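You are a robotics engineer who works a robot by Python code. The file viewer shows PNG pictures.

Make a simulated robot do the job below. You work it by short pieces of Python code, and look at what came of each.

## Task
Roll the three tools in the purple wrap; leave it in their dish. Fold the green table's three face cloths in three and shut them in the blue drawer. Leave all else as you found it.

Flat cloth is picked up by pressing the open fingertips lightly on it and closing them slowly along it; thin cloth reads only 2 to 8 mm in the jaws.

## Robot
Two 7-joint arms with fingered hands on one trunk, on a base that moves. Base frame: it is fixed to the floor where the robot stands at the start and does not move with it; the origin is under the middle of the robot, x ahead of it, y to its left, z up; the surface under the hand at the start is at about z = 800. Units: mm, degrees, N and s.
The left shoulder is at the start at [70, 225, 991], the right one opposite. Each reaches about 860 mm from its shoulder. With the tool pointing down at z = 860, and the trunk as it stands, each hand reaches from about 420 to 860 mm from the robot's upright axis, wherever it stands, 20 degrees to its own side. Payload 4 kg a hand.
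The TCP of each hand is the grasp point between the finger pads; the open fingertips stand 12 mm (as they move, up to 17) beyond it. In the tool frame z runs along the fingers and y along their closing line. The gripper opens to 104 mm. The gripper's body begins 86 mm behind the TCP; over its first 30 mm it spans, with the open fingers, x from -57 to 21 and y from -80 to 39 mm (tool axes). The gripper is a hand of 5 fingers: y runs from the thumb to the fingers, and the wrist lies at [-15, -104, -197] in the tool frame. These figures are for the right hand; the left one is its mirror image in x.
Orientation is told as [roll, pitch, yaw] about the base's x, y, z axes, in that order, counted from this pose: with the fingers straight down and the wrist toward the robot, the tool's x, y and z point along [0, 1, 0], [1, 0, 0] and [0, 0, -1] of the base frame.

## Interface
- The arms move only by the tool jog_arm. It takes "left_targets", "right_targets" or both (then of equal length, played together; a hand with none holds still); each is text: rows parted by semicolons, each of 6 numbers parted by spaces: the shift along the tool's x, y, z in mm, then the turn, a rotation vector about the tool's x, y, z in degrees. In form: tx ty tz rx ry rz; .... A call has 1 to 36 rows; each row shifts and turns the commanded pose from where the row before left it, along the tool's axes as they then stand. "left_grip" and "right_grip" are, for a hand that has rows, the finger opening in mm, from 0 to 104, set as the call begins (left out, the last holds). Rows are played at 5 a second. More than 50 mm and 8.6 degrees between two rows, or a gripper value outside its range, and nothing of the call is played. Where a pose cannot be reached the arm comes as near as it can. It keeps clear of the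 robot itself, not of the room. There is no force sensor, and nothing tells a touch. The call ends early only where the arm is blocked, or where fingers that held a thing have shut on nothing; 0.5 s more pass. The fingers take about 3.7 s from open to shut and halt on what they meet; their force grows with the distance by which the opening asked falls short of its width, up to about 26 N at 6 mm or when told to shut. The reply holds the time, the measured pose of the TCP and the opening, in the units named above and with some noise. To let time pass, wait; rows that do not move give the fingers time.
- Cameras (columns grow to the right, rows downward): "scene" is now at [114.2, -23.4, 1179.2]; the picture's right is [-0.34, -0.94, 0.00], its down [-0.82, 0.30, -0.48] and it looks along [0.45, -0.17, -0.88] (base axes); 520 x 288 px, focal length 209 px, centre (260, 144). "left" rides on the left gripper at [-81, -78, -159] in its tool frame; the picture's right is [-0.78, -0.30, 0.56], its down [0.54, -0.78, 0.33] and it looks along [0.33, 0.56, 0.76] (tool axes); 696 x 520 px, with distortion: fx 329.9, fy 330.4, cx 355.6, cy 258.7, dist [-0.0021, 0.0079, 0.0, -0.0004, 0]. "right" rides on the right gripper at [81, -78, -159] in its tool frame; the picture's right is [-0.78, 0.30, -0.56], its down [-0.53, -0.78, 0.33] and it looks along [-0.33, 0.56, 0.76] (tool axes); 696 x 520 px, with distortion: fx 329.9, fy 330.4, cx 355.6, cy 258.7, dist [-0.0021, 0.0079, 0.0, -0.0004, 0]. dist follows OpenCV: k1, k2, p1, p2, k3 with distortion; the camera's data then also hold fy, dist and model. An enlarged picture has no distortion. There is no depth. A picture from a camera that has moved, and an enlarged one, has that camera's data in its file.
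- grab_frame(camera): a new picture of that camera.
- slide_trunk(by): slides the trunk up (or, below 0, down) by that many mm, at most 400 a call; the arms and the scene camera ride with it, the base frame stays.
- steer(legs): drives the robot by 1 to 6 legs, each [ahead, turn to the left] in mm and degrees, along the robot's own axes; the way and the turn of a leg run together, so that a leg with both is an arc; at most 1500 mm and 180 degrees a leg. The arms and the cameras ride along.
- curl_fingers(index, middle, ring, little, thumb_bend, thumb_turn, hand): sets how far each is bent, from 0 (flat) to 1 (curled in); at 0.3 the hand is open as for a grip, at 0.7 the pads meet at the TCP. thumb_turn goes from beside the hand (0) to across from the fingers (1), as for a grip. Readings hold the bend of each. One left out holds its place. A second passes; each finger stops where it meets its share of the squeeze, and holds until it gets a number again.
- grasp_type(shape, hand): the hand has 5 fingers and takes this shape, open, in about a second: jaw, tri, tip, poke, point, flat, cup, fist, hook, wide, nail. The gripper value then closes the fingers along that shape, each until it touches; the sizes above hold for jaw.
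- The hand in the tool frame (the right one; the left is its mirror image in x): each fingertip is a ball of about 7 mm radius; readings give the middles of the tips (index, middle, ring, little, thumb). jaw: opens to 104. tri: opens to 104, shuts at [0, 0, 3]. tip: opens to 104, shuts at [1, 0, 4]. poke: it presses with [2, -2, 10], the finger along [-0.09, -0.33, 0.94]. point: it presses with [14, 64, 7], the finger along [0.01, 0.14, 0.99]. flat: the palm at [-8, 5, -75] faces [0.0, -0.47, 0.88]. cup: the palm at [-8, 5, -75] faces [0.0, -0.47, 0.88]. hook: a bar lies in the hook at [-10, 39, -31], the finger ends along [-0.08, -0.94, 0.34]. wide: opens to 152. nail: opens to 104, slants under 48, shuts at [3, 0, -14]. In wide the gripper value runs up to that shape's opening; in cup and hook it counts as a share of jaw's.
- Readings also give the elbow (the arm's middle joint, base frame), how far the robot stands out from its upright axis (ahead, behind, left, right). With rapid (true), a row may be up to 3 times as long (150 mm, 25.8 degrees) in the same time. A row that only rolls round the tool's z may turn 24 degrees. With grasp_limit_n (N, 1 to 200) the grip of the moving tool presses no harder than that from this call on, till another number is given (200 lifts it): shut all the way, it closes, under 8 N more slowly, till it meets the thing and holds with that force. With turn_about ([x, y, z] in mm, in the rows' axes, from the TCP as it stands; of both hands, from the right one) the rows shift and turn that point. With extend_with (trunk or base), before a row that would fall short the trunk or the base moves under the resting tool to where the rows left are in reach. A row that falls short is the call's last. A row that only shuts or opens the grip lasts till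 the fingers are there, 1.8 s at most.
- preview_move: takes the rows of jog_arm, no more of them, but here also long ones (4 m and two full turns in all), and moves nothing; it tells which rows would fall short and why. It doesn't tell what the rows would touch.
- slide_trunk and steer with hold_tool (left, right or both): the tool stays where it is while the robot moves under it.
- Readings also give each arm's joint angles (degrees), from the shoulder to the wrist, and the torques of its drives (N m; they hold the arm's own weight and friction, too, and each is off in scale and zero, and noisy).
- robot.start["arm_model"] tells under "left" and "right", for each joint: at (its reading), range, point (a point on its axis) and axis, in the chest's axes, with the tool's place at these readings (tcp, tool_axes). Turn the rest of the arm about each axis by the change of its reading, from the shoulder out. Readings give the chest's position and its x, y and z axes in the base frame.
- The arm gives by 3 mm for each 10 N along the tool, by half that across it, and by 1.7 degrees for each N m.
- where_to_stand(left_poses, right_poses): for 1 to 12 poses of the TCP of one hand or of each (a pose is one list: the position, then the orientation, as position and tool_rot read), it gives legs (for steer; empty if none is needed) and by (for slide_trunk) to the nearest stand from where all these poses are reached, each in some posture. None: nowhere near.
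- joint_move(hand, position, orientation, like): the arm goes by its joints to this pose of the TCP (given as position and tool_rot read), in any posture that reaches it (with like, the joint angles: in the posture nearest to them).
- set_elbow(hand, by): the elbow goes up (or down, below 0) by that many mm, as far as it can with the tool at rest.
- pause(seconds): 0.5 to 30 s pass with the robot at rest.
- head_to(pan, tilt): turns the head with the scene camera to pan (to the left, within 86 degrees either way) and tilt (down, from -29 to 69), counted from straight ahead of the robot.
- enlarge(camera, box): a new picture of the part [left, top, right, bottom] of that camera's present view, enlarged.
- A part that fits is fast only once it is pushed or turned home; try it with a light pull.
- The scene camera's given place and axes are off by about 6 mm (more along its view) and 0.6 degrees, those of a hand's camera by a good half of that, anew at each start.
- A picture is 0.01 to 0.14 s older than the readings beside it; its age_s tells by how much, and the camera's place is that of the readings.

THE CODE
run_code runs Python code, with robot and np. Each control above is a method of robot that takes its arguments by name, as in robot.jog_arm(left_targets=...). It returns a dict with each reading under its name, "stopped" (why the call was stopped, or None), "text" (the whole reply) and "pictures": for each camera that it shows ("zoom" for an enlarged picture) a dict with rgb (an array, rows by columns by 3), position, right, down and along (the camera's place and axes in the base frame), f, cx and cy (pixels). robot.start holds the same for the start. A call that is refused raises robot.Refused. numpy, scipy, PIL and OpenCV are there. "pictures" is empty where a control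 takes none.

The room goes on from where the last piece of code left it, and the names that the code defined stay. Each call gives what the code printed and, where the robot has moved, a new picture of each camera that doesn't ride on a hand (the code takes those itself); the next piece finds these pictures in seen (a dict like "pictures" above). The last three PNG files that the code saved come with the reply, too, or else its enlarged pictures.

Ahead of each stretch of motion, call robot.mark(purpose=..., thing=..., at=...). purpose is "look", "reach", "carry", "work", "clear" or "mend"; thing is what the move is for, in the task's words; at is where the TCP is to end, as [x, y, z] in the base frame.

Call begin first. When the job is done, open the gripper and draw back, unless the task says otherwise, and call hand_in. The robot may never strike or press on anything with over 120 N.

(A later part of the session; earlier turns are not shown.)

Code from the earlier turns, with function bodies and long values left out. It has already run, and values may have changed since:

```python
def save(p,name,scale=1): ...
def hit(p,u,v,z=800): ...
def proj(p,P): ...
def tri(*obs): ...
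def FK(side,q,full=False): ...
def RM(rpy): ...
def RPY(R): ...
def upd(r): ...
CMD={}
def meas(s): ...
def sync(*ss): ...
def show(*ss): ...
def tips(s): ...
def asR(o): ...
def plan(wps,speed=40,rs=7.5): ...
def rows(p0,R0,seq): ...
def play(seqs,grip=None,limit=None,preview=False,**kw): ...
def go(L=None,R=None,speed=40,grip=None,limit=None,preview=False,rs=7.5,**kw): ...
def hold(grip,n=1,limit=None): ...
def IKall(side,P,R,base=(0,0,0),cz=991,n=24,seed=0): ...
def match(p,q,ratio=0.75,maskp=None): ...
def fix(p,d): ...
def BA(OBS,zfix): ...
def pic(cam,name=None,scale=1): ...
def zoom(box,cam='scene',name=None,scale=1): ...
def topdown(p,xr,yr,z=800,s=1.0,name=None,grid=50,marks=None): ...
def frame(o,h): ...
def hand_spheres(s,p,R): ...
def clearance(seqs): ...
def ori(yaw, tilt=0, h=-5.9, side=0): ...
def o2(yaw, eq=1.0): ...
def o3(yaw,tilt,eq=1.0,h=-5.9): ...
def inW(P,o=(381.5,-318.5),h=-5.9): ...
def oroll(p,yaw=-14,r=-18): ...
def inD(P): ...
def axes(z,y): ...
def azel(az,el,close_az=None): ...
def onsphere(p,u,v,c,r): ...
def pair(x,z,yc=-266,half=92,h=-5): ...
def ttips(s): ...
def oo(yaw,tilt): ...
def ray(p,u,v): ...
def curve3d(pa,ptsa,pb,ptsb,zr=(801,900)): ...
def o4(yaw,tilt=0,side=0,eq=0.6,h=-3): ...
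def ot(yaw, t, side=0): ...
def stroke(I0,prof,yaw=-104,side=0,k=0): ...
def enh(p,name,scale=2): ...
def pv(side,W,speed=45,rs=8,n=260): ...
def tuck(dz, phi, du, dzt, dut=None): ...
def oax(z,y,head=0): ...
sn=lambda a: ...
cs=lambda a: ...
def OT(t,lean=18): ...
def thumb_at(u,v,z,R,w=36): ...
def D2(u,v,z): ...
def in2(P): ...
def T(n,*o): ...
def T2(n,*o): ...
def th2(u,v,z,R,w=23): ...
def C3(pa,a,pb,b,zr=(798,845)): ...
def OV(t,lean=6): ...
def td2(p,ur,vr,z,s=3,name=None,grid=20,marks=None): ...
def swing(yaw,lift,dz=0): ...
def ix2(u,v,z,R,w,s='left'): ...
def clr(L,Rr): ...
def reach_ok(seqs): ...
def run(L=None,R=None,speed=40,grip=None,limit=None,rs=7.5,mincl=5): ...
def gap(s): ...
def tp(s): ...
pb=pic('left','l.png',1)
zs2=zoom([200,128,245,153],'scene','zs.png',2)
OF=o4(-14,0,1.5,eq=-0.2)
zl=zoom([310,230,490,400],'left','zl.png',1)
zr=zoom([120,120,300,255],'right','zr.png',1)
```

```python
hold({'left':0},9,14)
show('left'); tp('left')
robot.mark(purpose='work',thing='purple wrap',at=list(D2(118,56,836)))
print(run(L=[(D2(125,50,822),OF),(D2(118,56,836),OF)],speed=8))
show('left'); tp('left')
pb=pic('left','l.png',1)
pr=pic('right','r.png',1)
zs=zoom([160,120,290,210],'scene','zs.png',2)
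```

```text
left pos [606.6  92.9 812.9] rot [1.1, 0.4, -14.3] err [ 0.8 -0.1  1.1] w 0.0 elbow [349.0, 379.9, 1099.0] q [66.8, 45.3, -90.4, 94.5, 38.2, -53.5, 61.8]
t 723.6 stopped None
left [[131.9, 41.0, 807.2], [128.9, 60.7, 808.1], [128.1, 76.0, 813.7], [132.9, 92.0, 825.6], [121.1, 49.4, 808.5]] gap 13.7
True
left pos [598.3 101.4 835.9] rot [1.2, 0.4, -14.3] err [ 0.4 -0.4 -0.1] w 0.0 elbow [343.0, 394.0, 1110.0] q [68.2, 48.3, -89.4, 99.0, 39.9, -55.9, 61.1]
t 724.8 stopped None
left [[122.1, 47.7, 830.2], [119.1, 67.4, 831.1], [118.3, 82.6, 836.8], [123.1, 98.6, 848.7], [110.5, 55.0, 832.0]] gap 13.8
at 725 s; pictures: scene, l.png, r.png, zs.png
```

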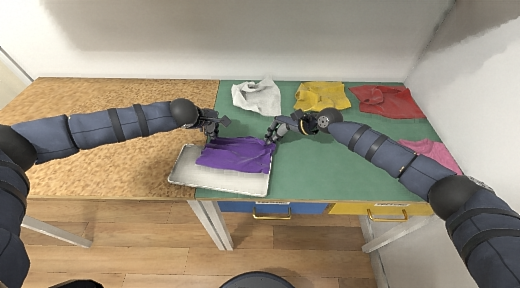

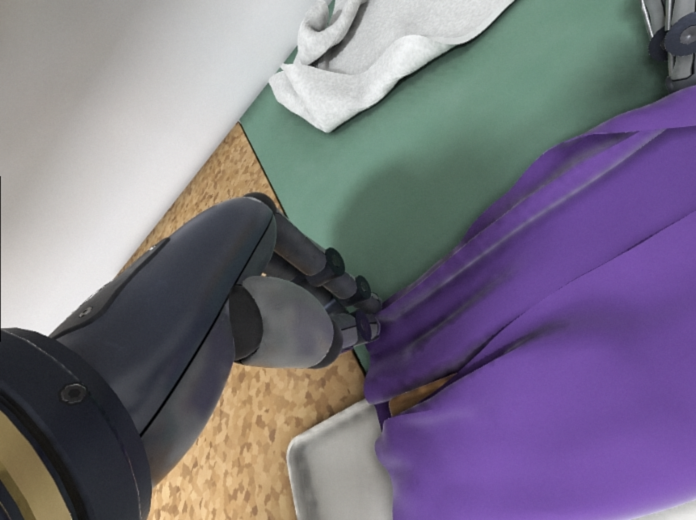

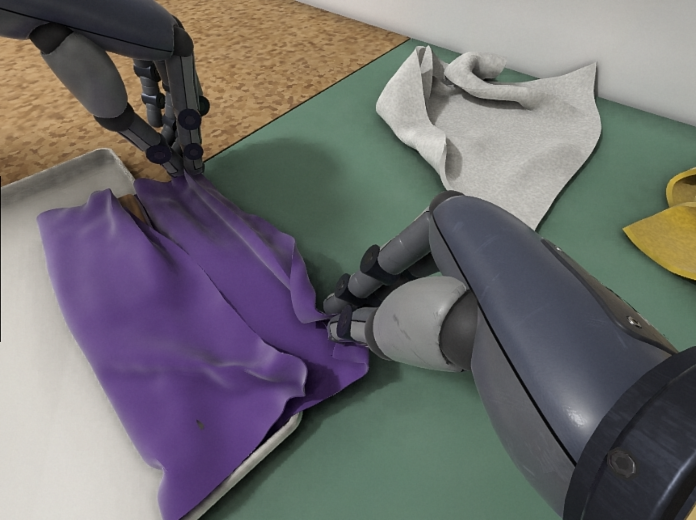

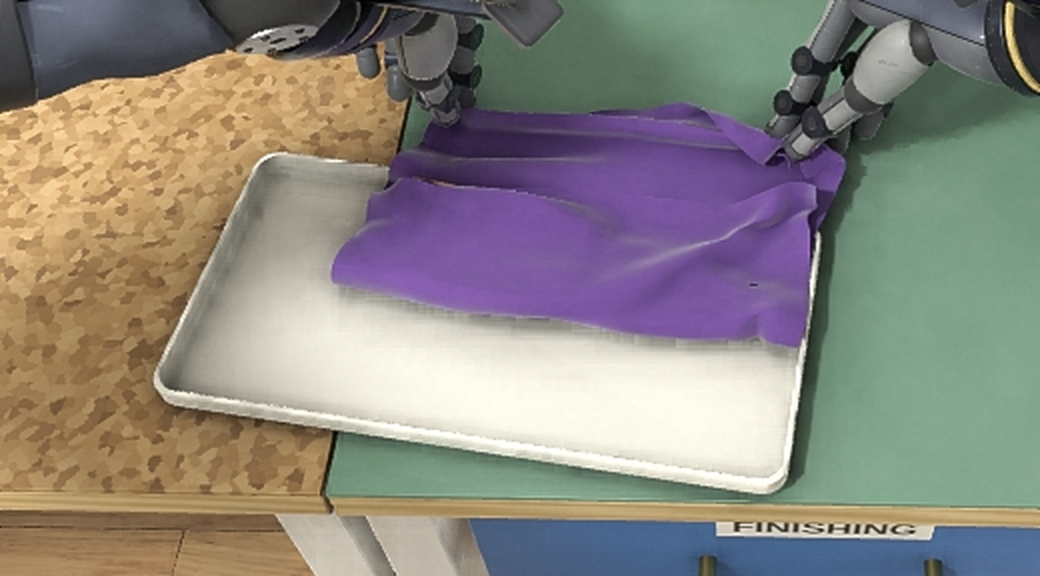

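```python
print('red tip',np.round(in2(hit(zs,753/2,284/2,818)),1))
WL=[(D2(104,64,862),o4(-14,-2,0)),(D2(76,70,876),o4(-13,-6,-2)),(D2(46,74,870),o4(-13,-10,-4)),(D2(24,76,855),o4(-13,-14,-4))]
WR=[(D2(102,-131,866),ot(12,3,33)),(D2(70,-128,884),ot(6,6,28)),(D2(36,-125,878),ot(2,10,26)),(D2(10,-123,860),ot(0,14,26))]
robot.mark(purpose='work',thing='purple wrap',at=list(D2(0,80,832)))
print(clearance(plan({'left':WL,'right':WR},13)))
print(run(WL,WR,13))
show(); tp('left'); tp('right')
pb=pic('left','l.png',1)
pr=pic('right','r.png',1)
zs=zoom([160,120,290,210],'scene','zs.png',2)
```

```text
red tip [  33.5 -123.6  818. ]
[113, 109, 106, 101, 96, 91, 90, 87, 86, 84, 83]
PREVIEW: right hand would fall short: row 10, 11 (row 10: joint 5 at its end (1 is at the shoulder); short by 11.0 mm and 2.0 degrees; another posture of the arm reaches the last pose; with extend_with the robot looks for a place from which the rows are in reach)
False
left pos [598.3 101.4 835.9] rot [1.2, 0.4, -14.3] err [ 0.4 -0.4 -0.1] w 0.0 elbow [343.0, 394.0, 1110.0] q [68.2, 48.3, -89.4, 99.0, 39.9, -55.9, 61.1]
right pos [561.4 -88.4 833.5] rot [36.8, 0.2, 17.9] err [-0.4  0.5  0.5] w 0.0 elbow [244.0, -411.0, 1024.0] q [54.3, 25.8, -70.2, 75.3, -96.0, 39.0, -162.4]
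t 724.8 stopped None
left [[122.1, 47.7, 830.2], [119.1, 67.4, 831.1], [118.3, 82.6, 836.8], [123.1, 98.6, 848.7], [110.5, 55.0, 832.0]] gap 13.8
right [[122.2, -127.2, 833.6], [128.6, -140.1, 822.6], [130.2, -157.7, 816.1], [141.8, -172.3, 817.9], [115.9, -138.7, 830.0]] gap 13.6
at 725 s; pictures: scene, l.png, r.png, zs.png
```

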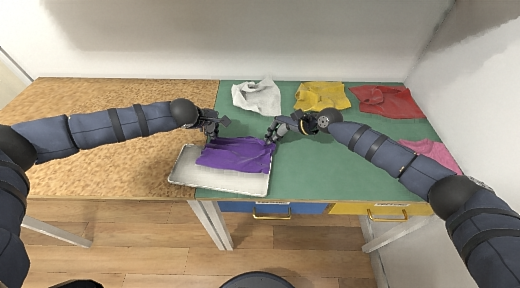

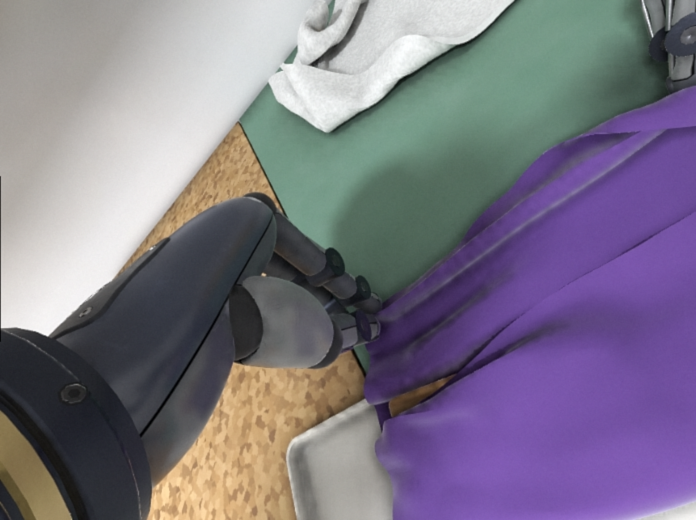

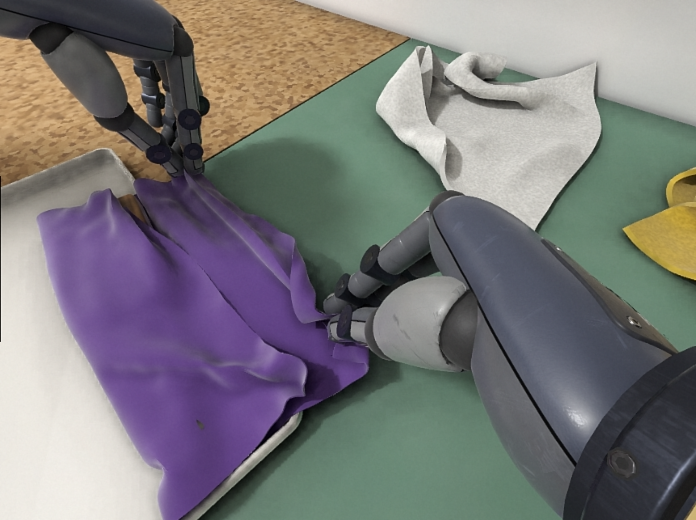

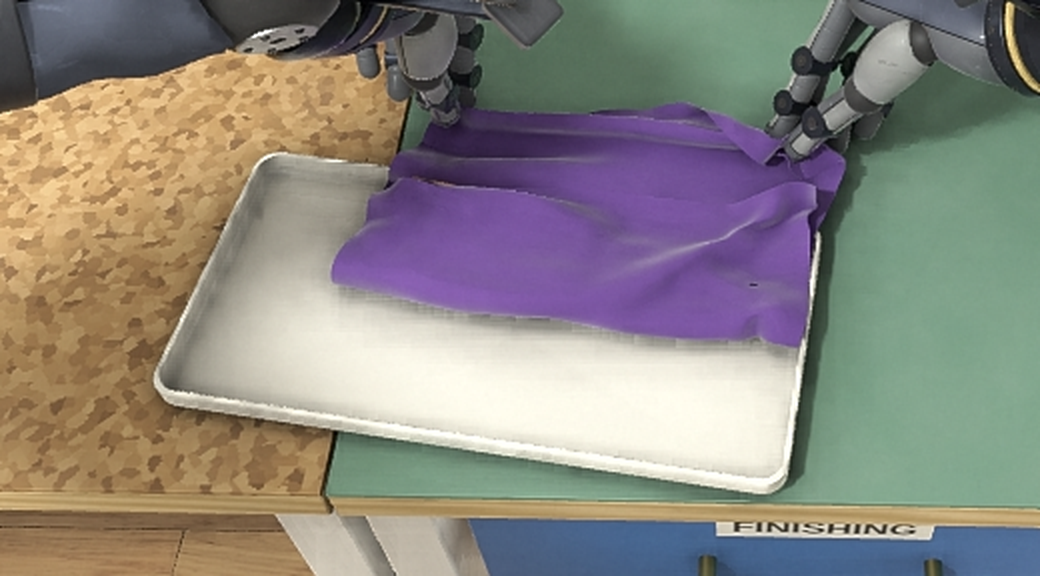

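```python
PL=[(104,64,862),(76,70,876),(46,74,870),(24,76,855),(6,78,836),(-12,84,830)]
PR=[(102,-131,866),(70,-128,884),(36,-125,878),(10,-123,860),(-10,-121,838),(-26,-115,830)]
OLs=[o4(-14,-2,0),o4(-13,-6,-2),o4(-13,-10,-4),o4(-13,-14,-4),o4(-13,-16,-2),o4(-13,-16,0)]
WL=[(D2(*p),o) for p,o in zip(PL,OLs)]
print('left',reach_ok(plan({'left':WL},13)))
for end in [(15,8,15),(20,10,20),(10,0,20),(25,12,12),(10,10,8),(0,10,10),(-10,10,10)]:
    fr=[0.2,0.45,0.7,0.9,1,1]; a=np.array([18,0,37.]); b=np.array(end,float)
    WR=[(D2(*p),ot(*(a+(b-a)*f))) for p,f in zip(PR,fr)]
    sq=plan({'left':WL,'right':WR},13)
    print(end,min(clearance(sq)),reach_ok(plan({'right':WR},13)))
```

```text
left True
(15, 8, 15) 67 True
(20, 10, 20) 91 True
(10, 0, 20) 71 True
(25, 12, 12) 82 True
PREVIEW: right hand would fall short: row 14, 15 (row 14: joint 5 at its end (1 is at the shoulder); short by 9.0 mm and 1.0 degrees; another posture of the arm reaches the last pose; with extend_with the robot looks for a place from which the rows are in reach)
(10, 10, 8) 39 False
(0, 10, 10) 25 True
(-10, 10, 10) 6 True
at 725 s; pictures: scene
```

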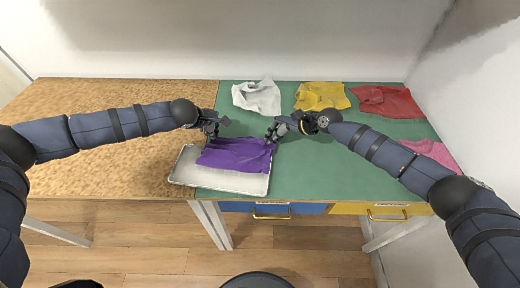

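```python
a=np.array([18,0,37.]); b=np.array([15,8,15.])
WR=[(D2(*p),ot(*(a+(b-a)*f))) for p,f in zip(PR,fr)]
print(run(WL[:4],WR[:4],13))
show(); tp('left'); tp('right')
pb=pic('left','l.png',1)
pr=pic('right','r.png',1)
zs=zoom([160,120,290,210],'scene','zs.png',2)
```

```text
True
left pos [509.8 139.6 855. ] rot [-2.0, -14.9, -12.4] err [-0.  -0.7 -0. ] w 0.0 elbow [260.0, 470.0, 1111.0] q [55.5, 66.6, -88.2, 125.6, 6.5, -55.4, 85.3]
right pos [455.3 -51.  860.6] rot [17.2, -7.0, 15.2] err [-0.8  0.9  0.6] w 0.0 elbow [217.0, -433.0, 1013.0] q [50.4, 31.0, -76.2, 113.3, -152.2, 56.9, -116.0]
t 727.7 stopped None
left [[29.2, 67.1, 851.0], [25.6, 86.8, 849.8], [23.2, 102.2, 854.0], [24.4, 119.0, 865.7], [17.4, 74.1, 849.2]] gap 13.8
right [[11.8, -112.2, 858.8], [19.4, -127.6, 853.1], [20.9, -146.3, 851.6], [30.2, -160.6, 859.7], [5.4, -124.0, 856.3]] gap 13.6
at 728 s; pictures: scene, l.png, r.png, zs.png
```

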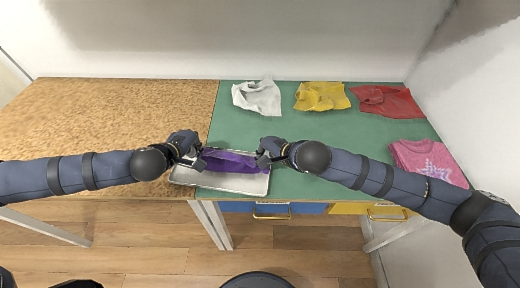

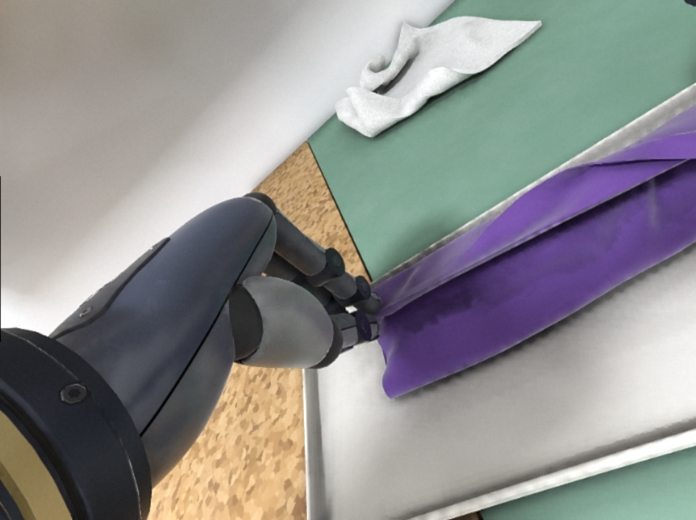

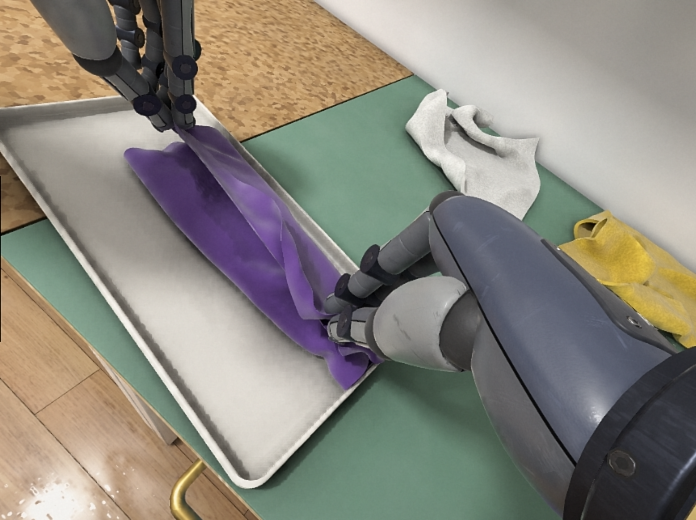

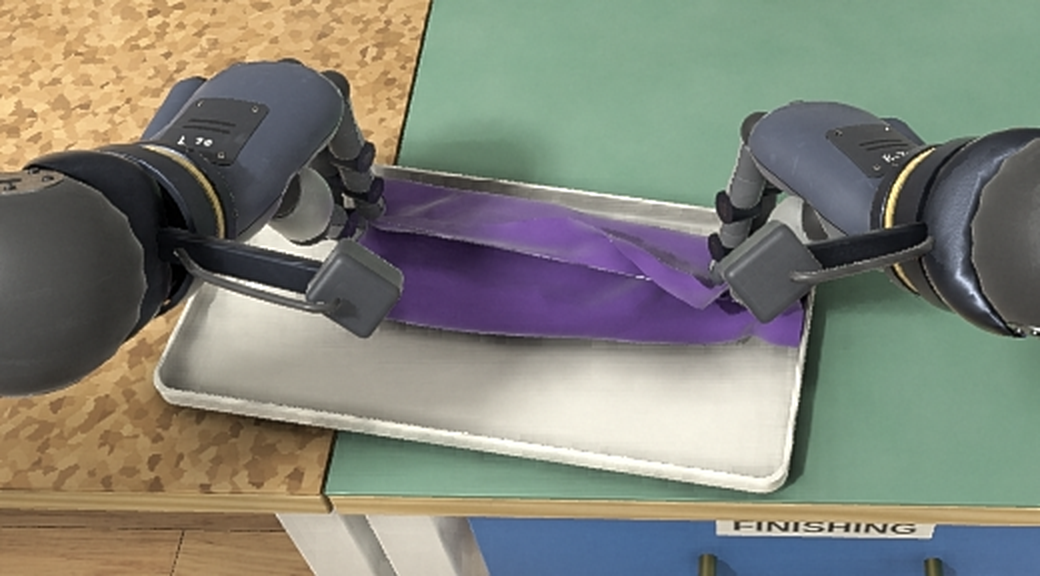

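```python
WL2=[(D2(9,80,843),OLs[4]),(D2(-5,86,836),OLs[5])]
WR2=[(D2(-9,-119,844),ot(15,8,15)),(D2(-22,-113,834),ot(15,8,15))]
print(run(WL2,WR2,8))
show(); tp('left'); tp('right')
pb=pic('left','l.png',1)
pr=pic('right','r.png',1)
zs=zoom([160,120,290,210],'scene','zs.png',2)
```

```text
True
left pos [483.5 154.8 835.6] rot [2.4, -16.6, -13.5] err [ 0.1 -1.1 -0.4] w 0.0 elbow [247.0, 476.0, 1104.1] q [50.0, 67.9, -89.8, 128.5, -4.1, -59.3, 88.1]
right pos [426.1 -34.9 834.3] rot [14.9, -7.8, 15.2] err [-0.7  0.7  0.3] w 0.0 elbow [206.0, -421.0, 990.0] q [45.6, 29.0, -78.8, 115.7, -162.3, 60.3, -112.1]
t 729.3 stopped None
left [[0.5, 77.0, 831.2], [-3.0, 96.7, 831.3], [-5.6, 111.9, 836.5], [-4.8, 127.7, 849.4], [-11.2, 84.1, 829.6]] gap 13.7
right [[-20.0, -102.3, 832.3], [-12.2, -118.0, 827.3], [-10.8, -136.7, 826.4], [-1.8, -150.8, 835.2], [-26.3, -114.3, 830.0]] gap 13.7
at 729 s; pictures: scene, l.png, r.png, zs.png
```

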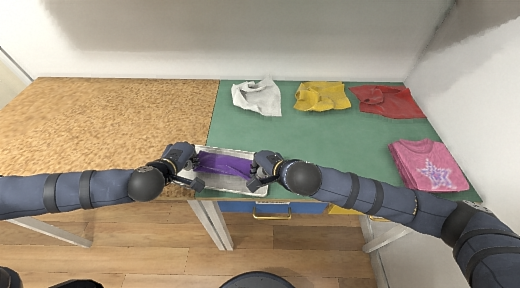

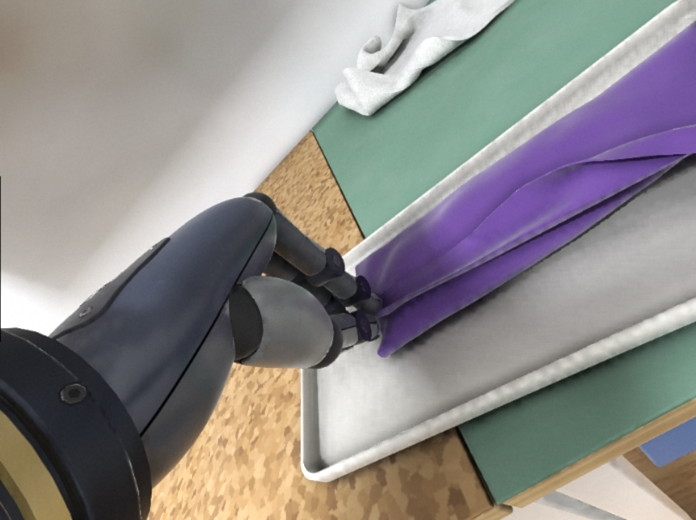

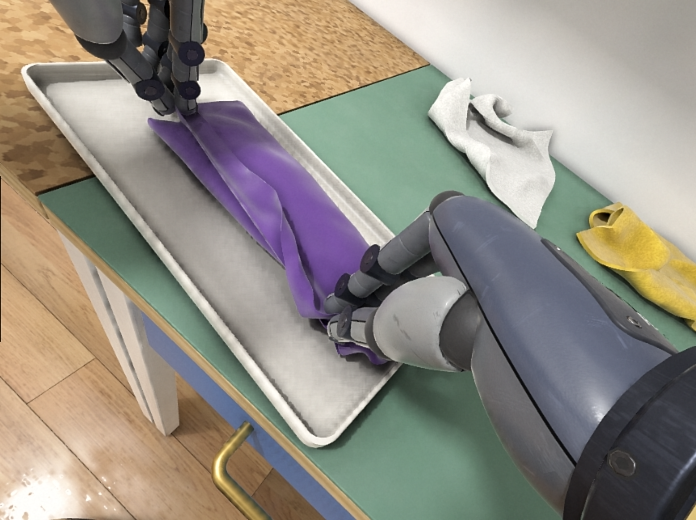

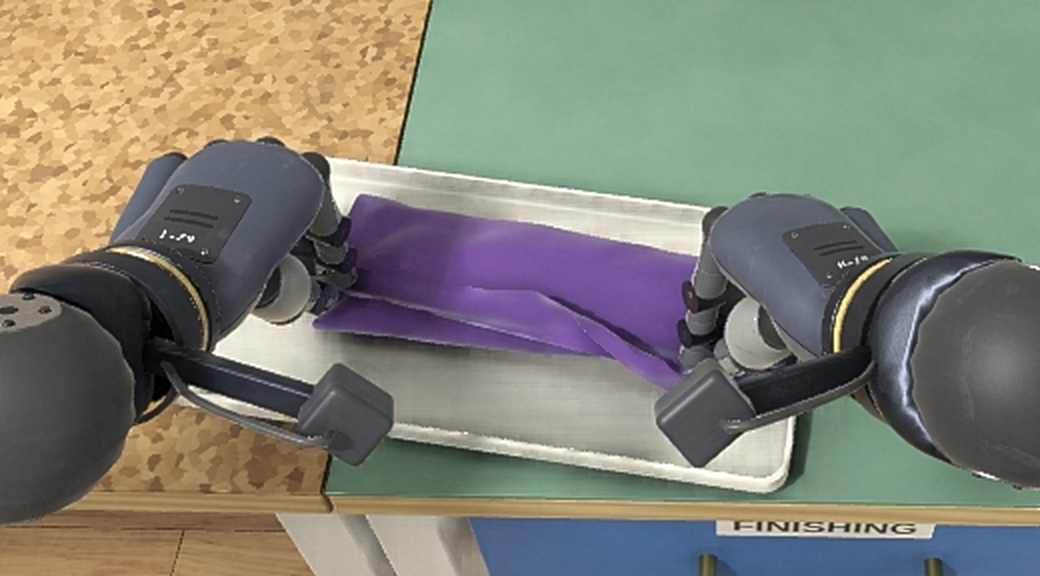

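```python
robot.mark(purpose='clear',thing='purple wrap',at=list(D2(-25,110,885)))
hold({'left':20,'right':20},6)
WL3=[(D2(-9,88,850),OLs[5]),(D2(-25,110,885),o4(-13,-10,0))]
WR3=[(D2(-26,-115,848),ot(15,8,15)),(D2(-40,-135,885),ot(10,4,15))]
print(run(WL3,WR3,[8,16]))
show()
pb=pic('left','l.png',1)
pr=pic('right','r.png',1)
zs=zoom([160,120,290,210],'scene','zs.png',2)
```

```text
True
left pos [469.4 183.4 885. ] rot [1.5, -10.7, -13.2] err [ 0.7 -0.   0. ] w 20.5 elbow [221.0, 499.0, 1148.0] q [58.9, 77.1, -88.5, 135.1, 15.1, -57.4, 78.3]
right pos [403.7 -53.4 885.6] rot [14.8, -3.9, 10.2] err [-1.   0.2  0.6] w 22.0 elbow [214.0, -431.0, 1008.0] q [49.3, 30.7, -75.3, 125.3, -155.8, 73.9, -107.9]
t 732.7 stopped None
at 733 s; pictures: scene, l.png, r.png, zs.png
```

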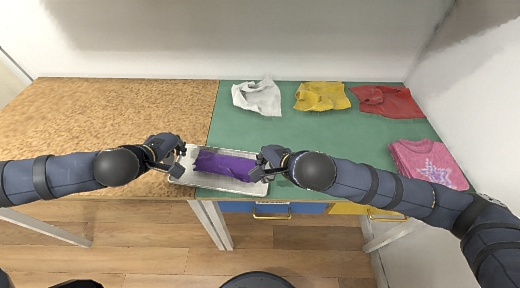

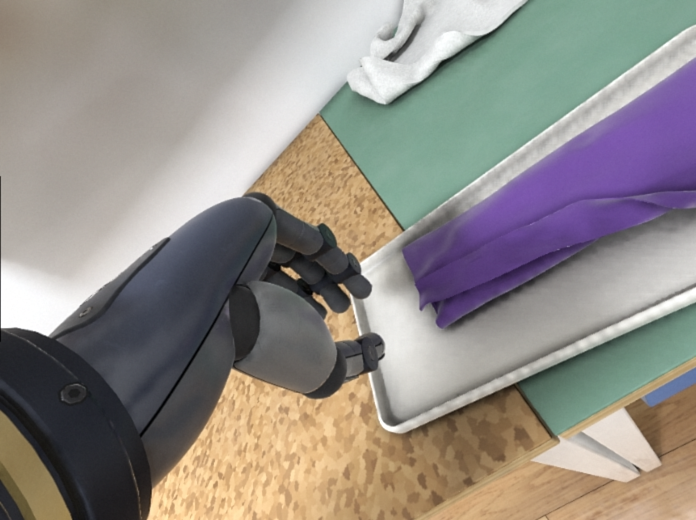

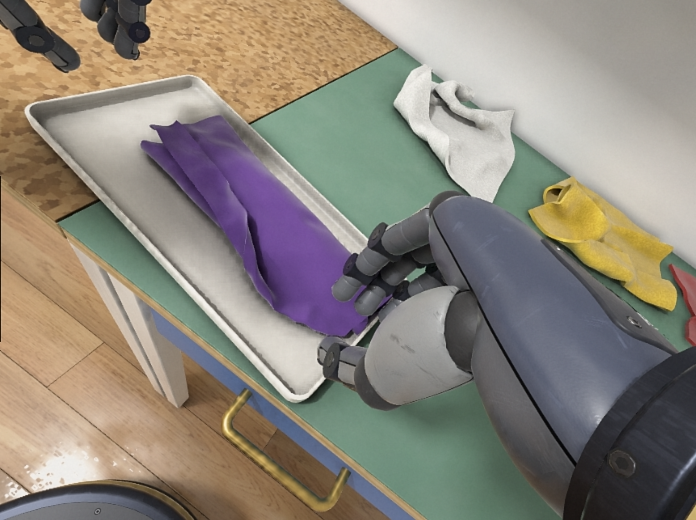

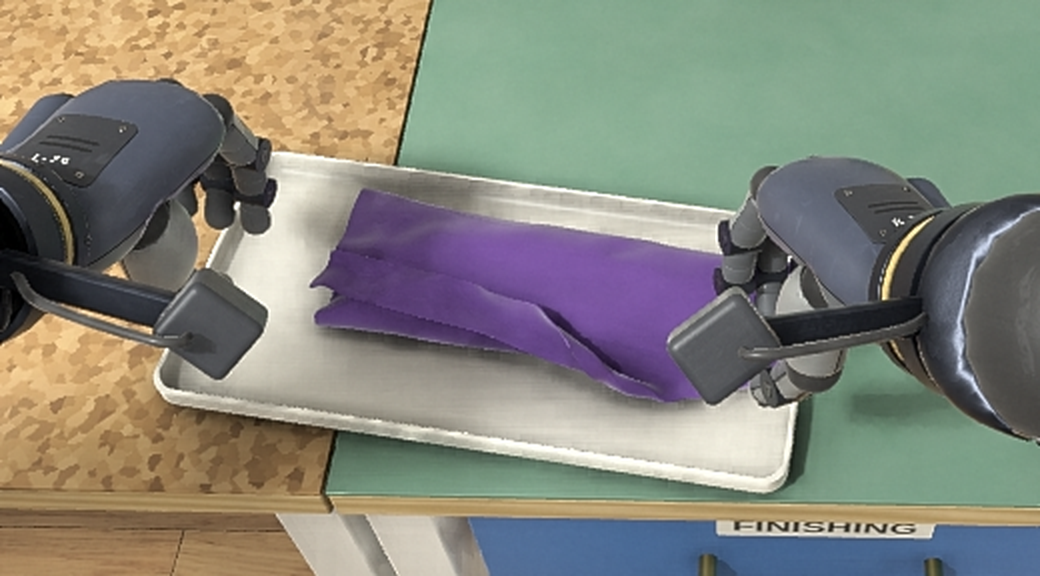

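```python
zl=zoom([390,130,696,360],'left','zl.png',1)
zr=zoom([120,100,440,340],'right','zr.png',1)
zs2=zoom([192,143,268,185],'scene','zs.png',2)
```

```text
at 733 s; pictures: zl.png, zr.png, zs.png
```

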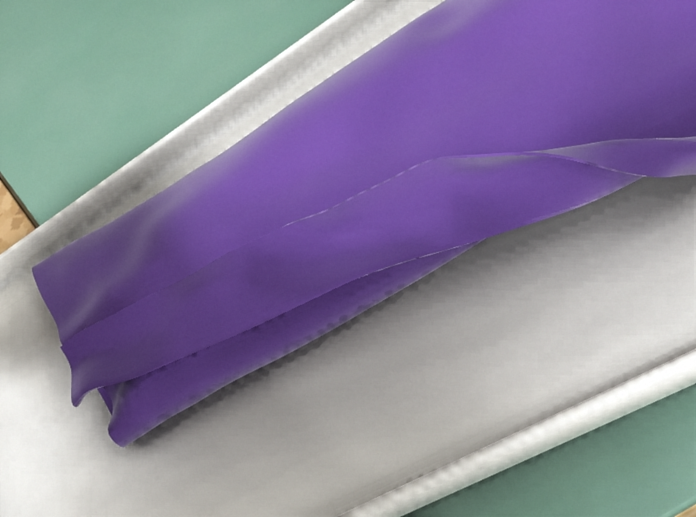

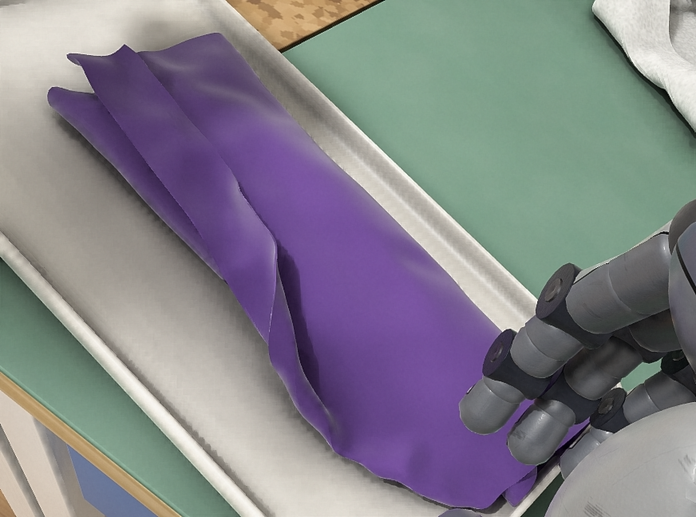

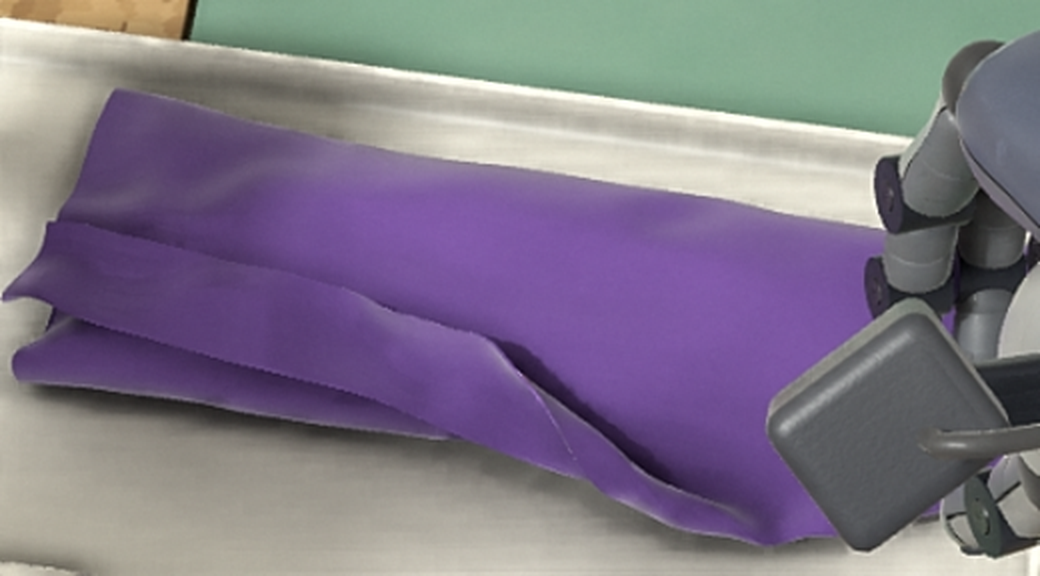

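```python
T2_=lambda n,a,b,c: T(n,(zl,*a),(zr,*b),(zs2,c[0]/2,c[1]/2))
T2_('corner',(61,347),(125,45),(50,222))
T2_('crease end',(76,406),(68,55),(3,298))
T2_('kink1',(436,159),(274,240),(482,335))
T2_('kink2',(535,152),(276,280),(535,388))
T2_('inner bulge end',(125,445),(50,95),(15,372))
T2_('far-left end',(33,269),(220,34),(115,89))
print('edge'); C3(zr,[(150,80),(190,128),(235,180),(258,218),(274,240),(277,280),(288,320),(303,365),(330,420)],zl,[(61,347),(130,308),(200,270),(290,224),(380,185),(436,159),(490,153),(535,152),(600,142),(696,139)],(810,860))
print('crease'); C3(zr,[(100,100),(150,170),(200,240),(235,300),(266,338)],zl,[(76,406),(110,385),(200,350),(300,305),(380,272),(485,240),(560,215),(645,177)],(806,860))
td2(pb,(-90,100),(-170,130),828,3,'td.png');
td2(pr,(-90,100),(-170,130),828,3,'td2.png');
```

```text
corner [506.5 155.4 826.3] [0.3, 0.3, 0.5] [ 17.7  90.2 826.3]
crease end [486.1 163.8 825.3] [0.8, 0.2, 0.8] [ -4.   94.3 825.3]
kink1 [458.7  49.4 839.9] [0.7, 0.9, 1.5] [ -7.8 -23.3 839.9]
kink2 [443.6  37.7 840.9] [1.5, 0.6, 1.1] [-20.2 -37.8 840.9]
inner bulge end [472.  161.  814.7] [2.0, 1.2, 1.5] [-17.2  88.7 814.7]
far-left end [553.4 147.1 815.7] [0.6, 0.2, 0.7] [ 65.3  91.5 815.7]
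edge
[([4, 57, 840], '0.4'), ([1, 30, 841], '0.5'), ([2, 7, 835], '0.3'), ([-6, -13, 839], '0.5'), ([-7, -23, 838], '0.6'), ([-17, -37, 838], '0.6'), ([-23, -49, 833], '0.4'), ([-26, -62, 823], '1.1'), ([-28, -81, 810], '64.6')]
crease
[([-11, 65, 830], '0.5'), ([-18, 28, 832], '0.1'), ([-22, -4, 828], '0.7'), ([-27, -28, 824], '0.6'), ([-24, -42, 812], '0.4')]
at 733 s; pictures: td.png, td2.png
```

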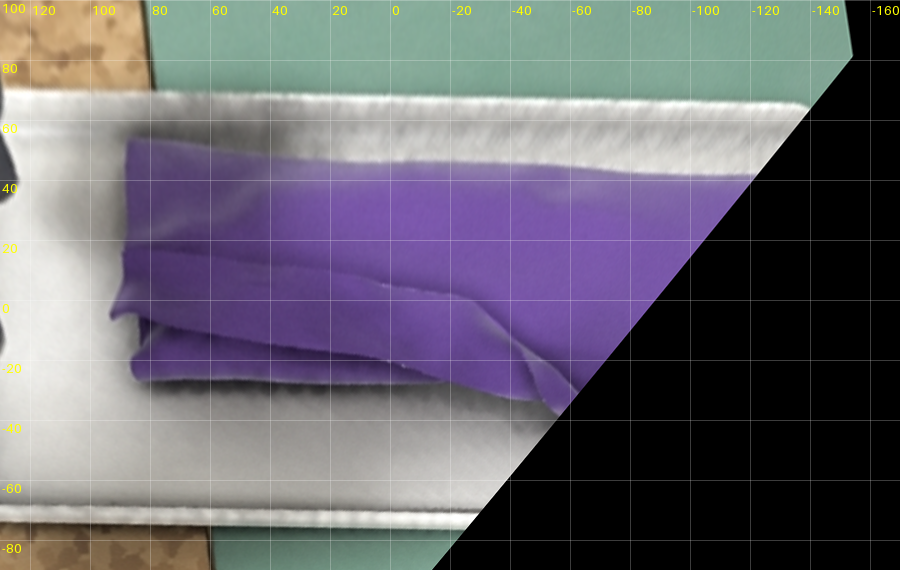

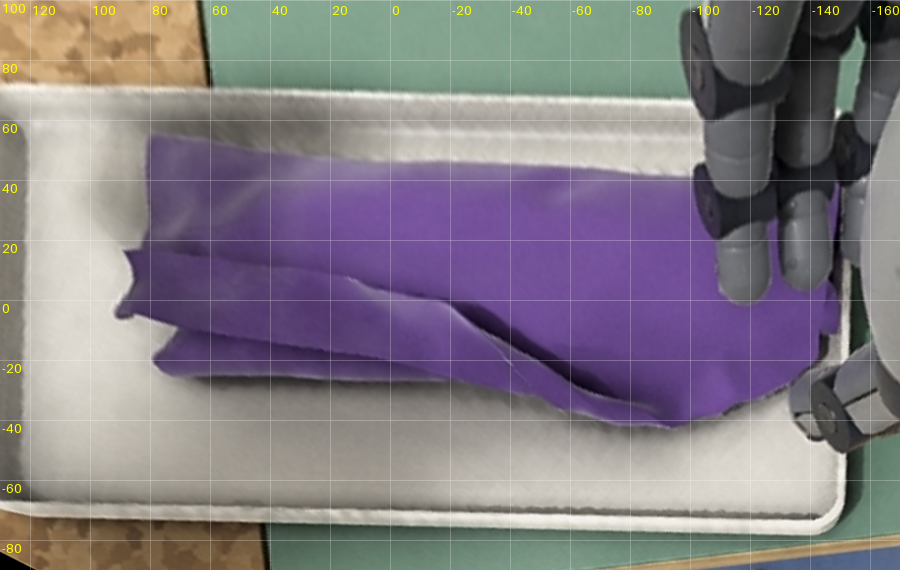

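```python
RS=ot(5,4,-6)
ixr=lambda u,v,z,R=None: ix2(u,v,z,RS if R is None else R,32,'right')
WR=[ixr(0,-70,866),ixr(3,-36,850),ixr(2,-36,835),ixr(-14,-32,831.5),ixr(-25,-20,831)]
Lw=(D2(-50,190,890),o4(-13,-5,-14))
WL=[(D2(-38,160,890),o4(-13,-8,-8)),Lw,Lw,Lw,Lw]
robot.mark(purpose='work',thing='purple wrap',at=list(WR[-1][0]))
print(run(WL,WR,[22,18,9,7,7],grip={'right':32}))
show(); tp('right')
pb=pic('left','l.png',1)
pr=pic('right','r.png',1)
zs=zoom([160,120,290,210],'scene','zs.png',2)
```

```text
True
left pos [461.3 267.1 889.1] rot [-13.2, -8.2, -11.5] err [ 1.   0.3 -0.9] w 20.5 elbow [133.0, 527.0, 1204.0] q [56.7, 95.8, -87.6, 126.1, 37.2, -22.1, 64.6]
right pos [418.9  48.8 834. ] rot [-6.2, -4.0, 5.1] err [-0.4  0.3  0. ] w 33.5 elbow [314.0, -264.0, 1055.0] q [65.2, -1.6, -100.2, 100.5, -157.1, 92.4, -90.4]
t 735.5 stopped None
right [[-25.7, -20.3, 830.5], [-21.4, -36.1, 832.7], [-17.4, -51.1, 838.9], [-12.0, -64.3, 851.3], [-69.7, -39.6, 829.4]] gap 48.1
at 736 s; pictures: scene, l.png, r.png, zs.png
```

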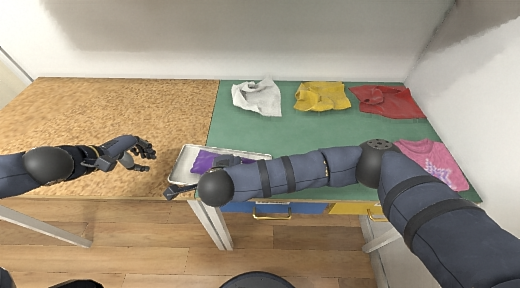

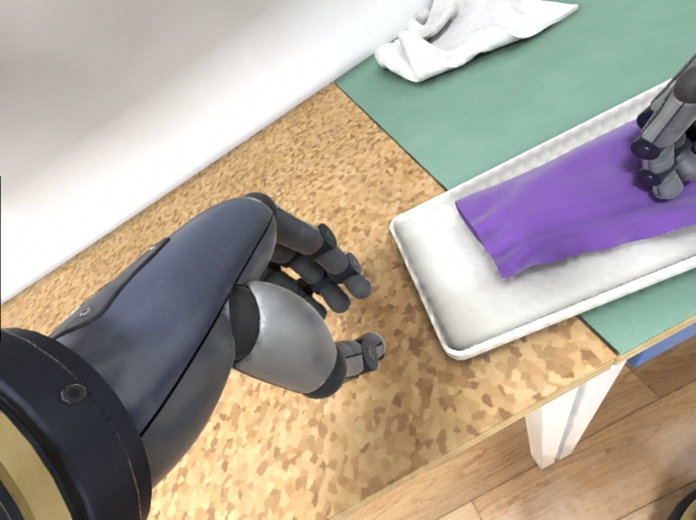

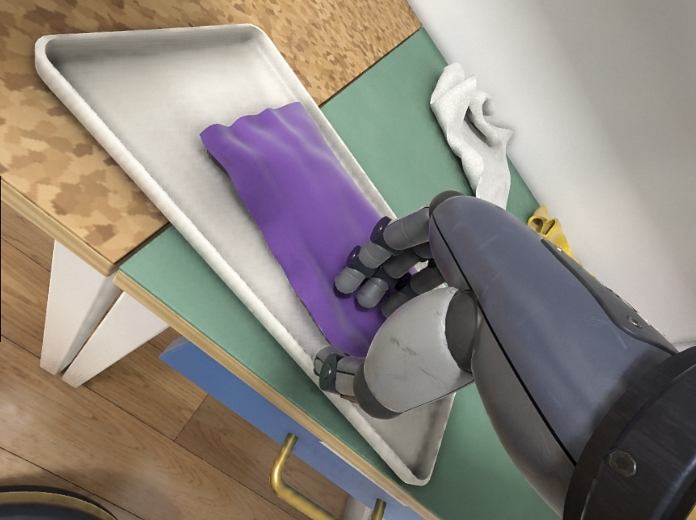

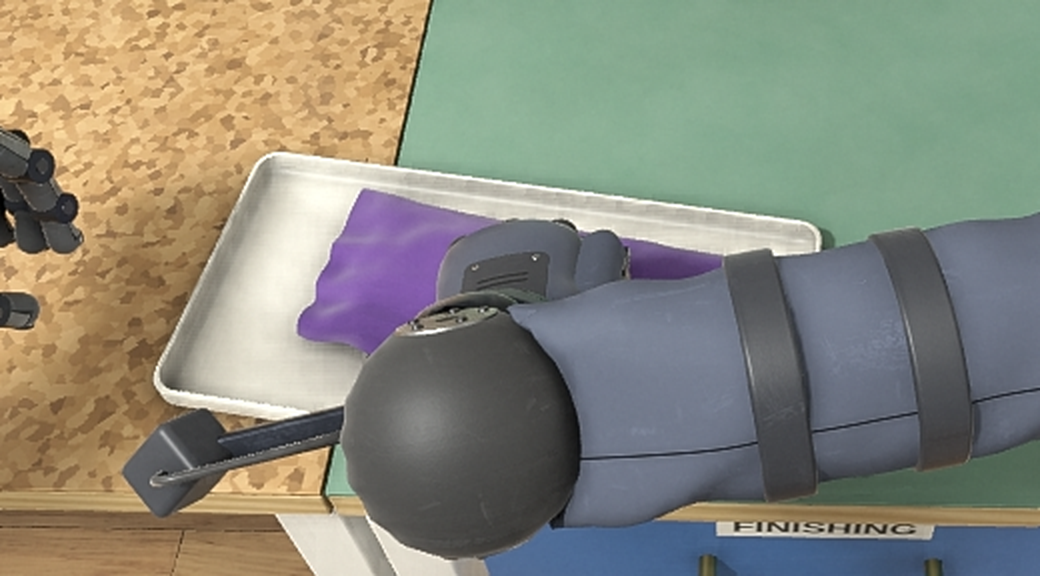

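```python
RP=ot(-10,6,0)
robot.mark(purpose='mend',thing='dish',at=list(D2(-70,0,858)))
print(run(R=[ixr(-27,-20,848),(D2(-70,0,858),RP)],speed=[9,14],grip={'right':13}))
show('right'); tp('right')
pb=pic('left','l.png',1)
pr=pic('right','r.png',1)
zs=zoom([160,120,290,210],'scene','zs.png',2)
```

```text
True
right pos [402.1  85.5 858.3] rot [-0.4, -6.1, -9.9] err [-0.4  0.8  0.3] w 11.3 elbow [307.0, -216.0, 1042.0] q [61.7, -9.8, -96.8, 97.4, -159.6, 104.5, -77.6]
t 737.2 stopped None
right [[-58.7, 7.4, 856.2], [-56.3, -10.6, 855.8], [-56.1, -27.1, 859.9], [-54.9, -39.8, 872.4], [-81.5, 0.9, 855.4]] gap 23.7
at 737 s; pictures: scene, l.png, r.png, zs.png
```

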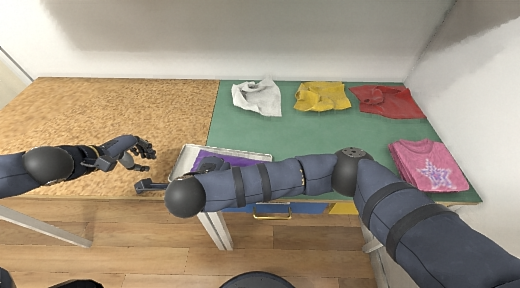

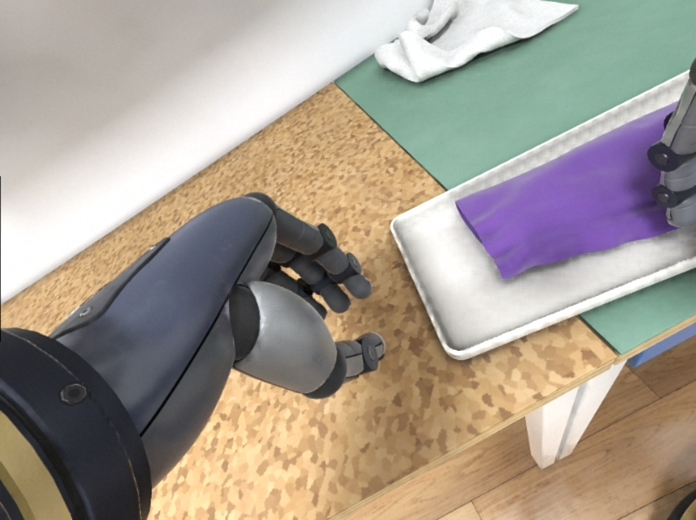

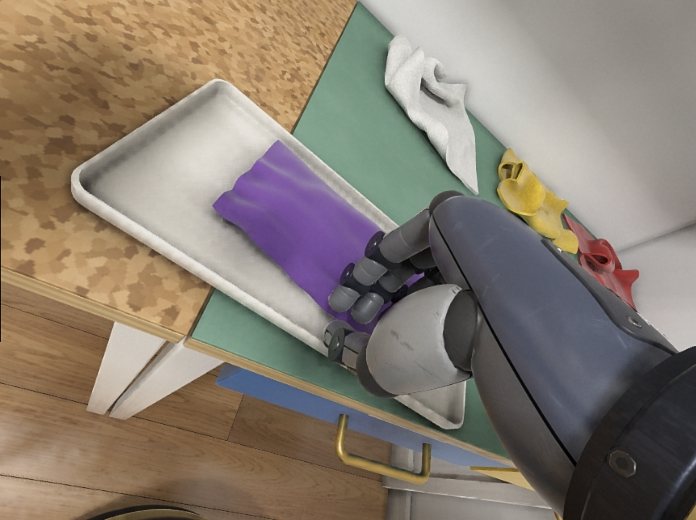

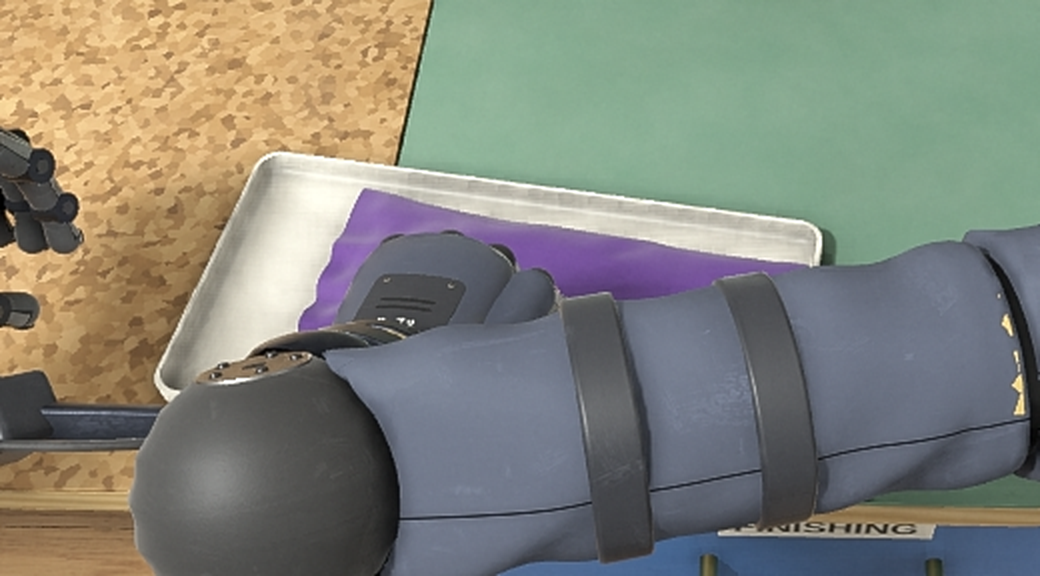

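```python
td2(pr,(-110,100),(-170,170),817,3,'td.png',marks=[in2(t) for t in tips('right')]);
td2(pb,(-110,100),(-170,170),817,3,'td2.png');
T('handle top-left bend',(pr,341,453),(seen['scene'],254,216)) if False else None
```

```text
at 737 s; pictures: td.png, td2.png
```

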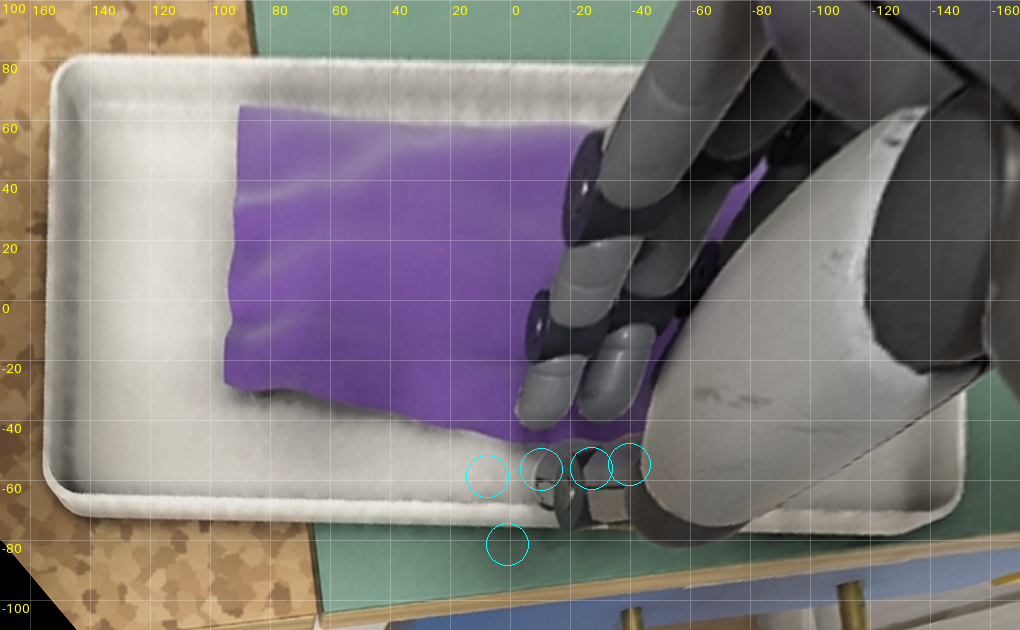

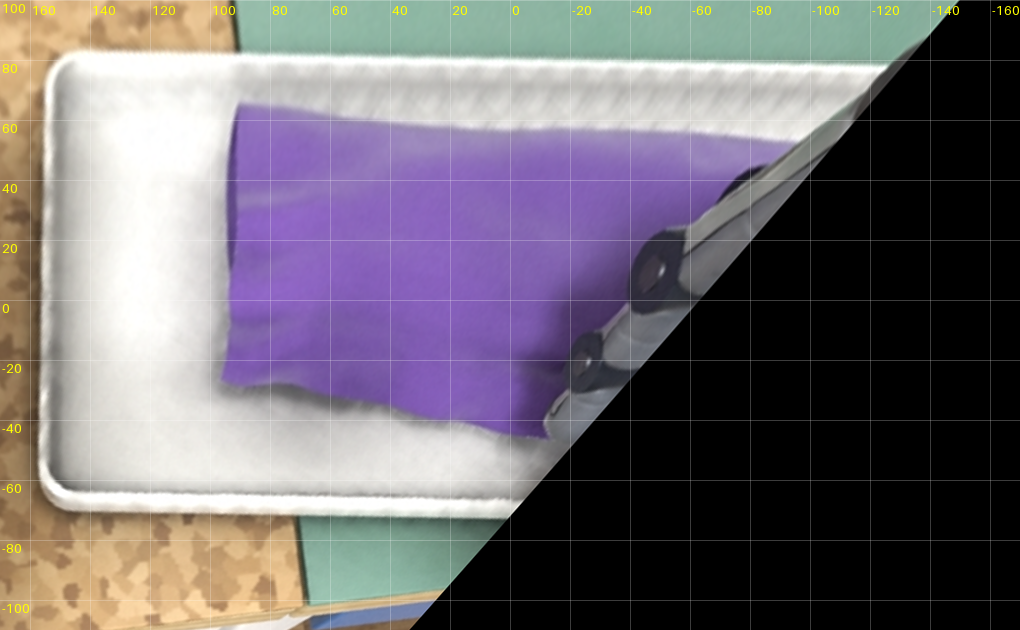

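```python
RP=ot(-10,11,0)
A=th2(-84,-2,812.8,RP,15); dv=np.array([37*cs(-4),37*sn(-4),0])
robot.mark(purpose='mend',thing='dish',at=list(A[0]+dv))
print(run(R=[(A[0]+[0,0,22],RP),A],speed=[14,8],grip={'right':16}))
show('right'); tp('right')
e=meas('right')[0]-CMD['right'][0]
if abs(e[2])<1.5:
    print(run(R=[(A[0]+dv,RP)],speed=5))
show('right'); tp('right')
pb=pic('left','l.png',1)
pr=pic('right','r.png',1)
td2(pr,(-80,130),(-170,170),817,3,'td.png');
```

```text
True
right pos [401.7  83.2 818.1] rot [-0.4, -11.1, -9.9] err [-0.6  0.1 -0.5] w 16.7 elbow [304.0, -211.0, 1037.0] q [61.2, -10.8, -105.8, 94.4, -164.0, 101.3, -70.8]
t 738.5 stopped None
right [[-55.5, 5.1, 816.6], [-54.7, -12.3, 817.6], [-56.1, -29.0, 821.2], [-53.2, -42.9, 833.7], [-85.3, -2.1, 812.4]] gap 31.0
True
right pos [438.5  80.9 818.6] rot [-0.4, -11.1, -9.9] err [-0.7  0.4 -0. ] w 14.9 elbow [307.0, -215.0, 1042.0] q [62.2, -10.0, -103.5, 89.3, -163.7, 96.1, -74.6]
t 740.3 stopped None
right [[-19.0, 10.2, 817.1], [-18.2, -7.1, 818.1], [-19.6, -23.9, 821.7], [-16.7, -37.8, 834.2], [-48.8, 3.0, 812.9]] gap 31.0
at 741 s; pictures: scene, l.png, r.png, td.png
```

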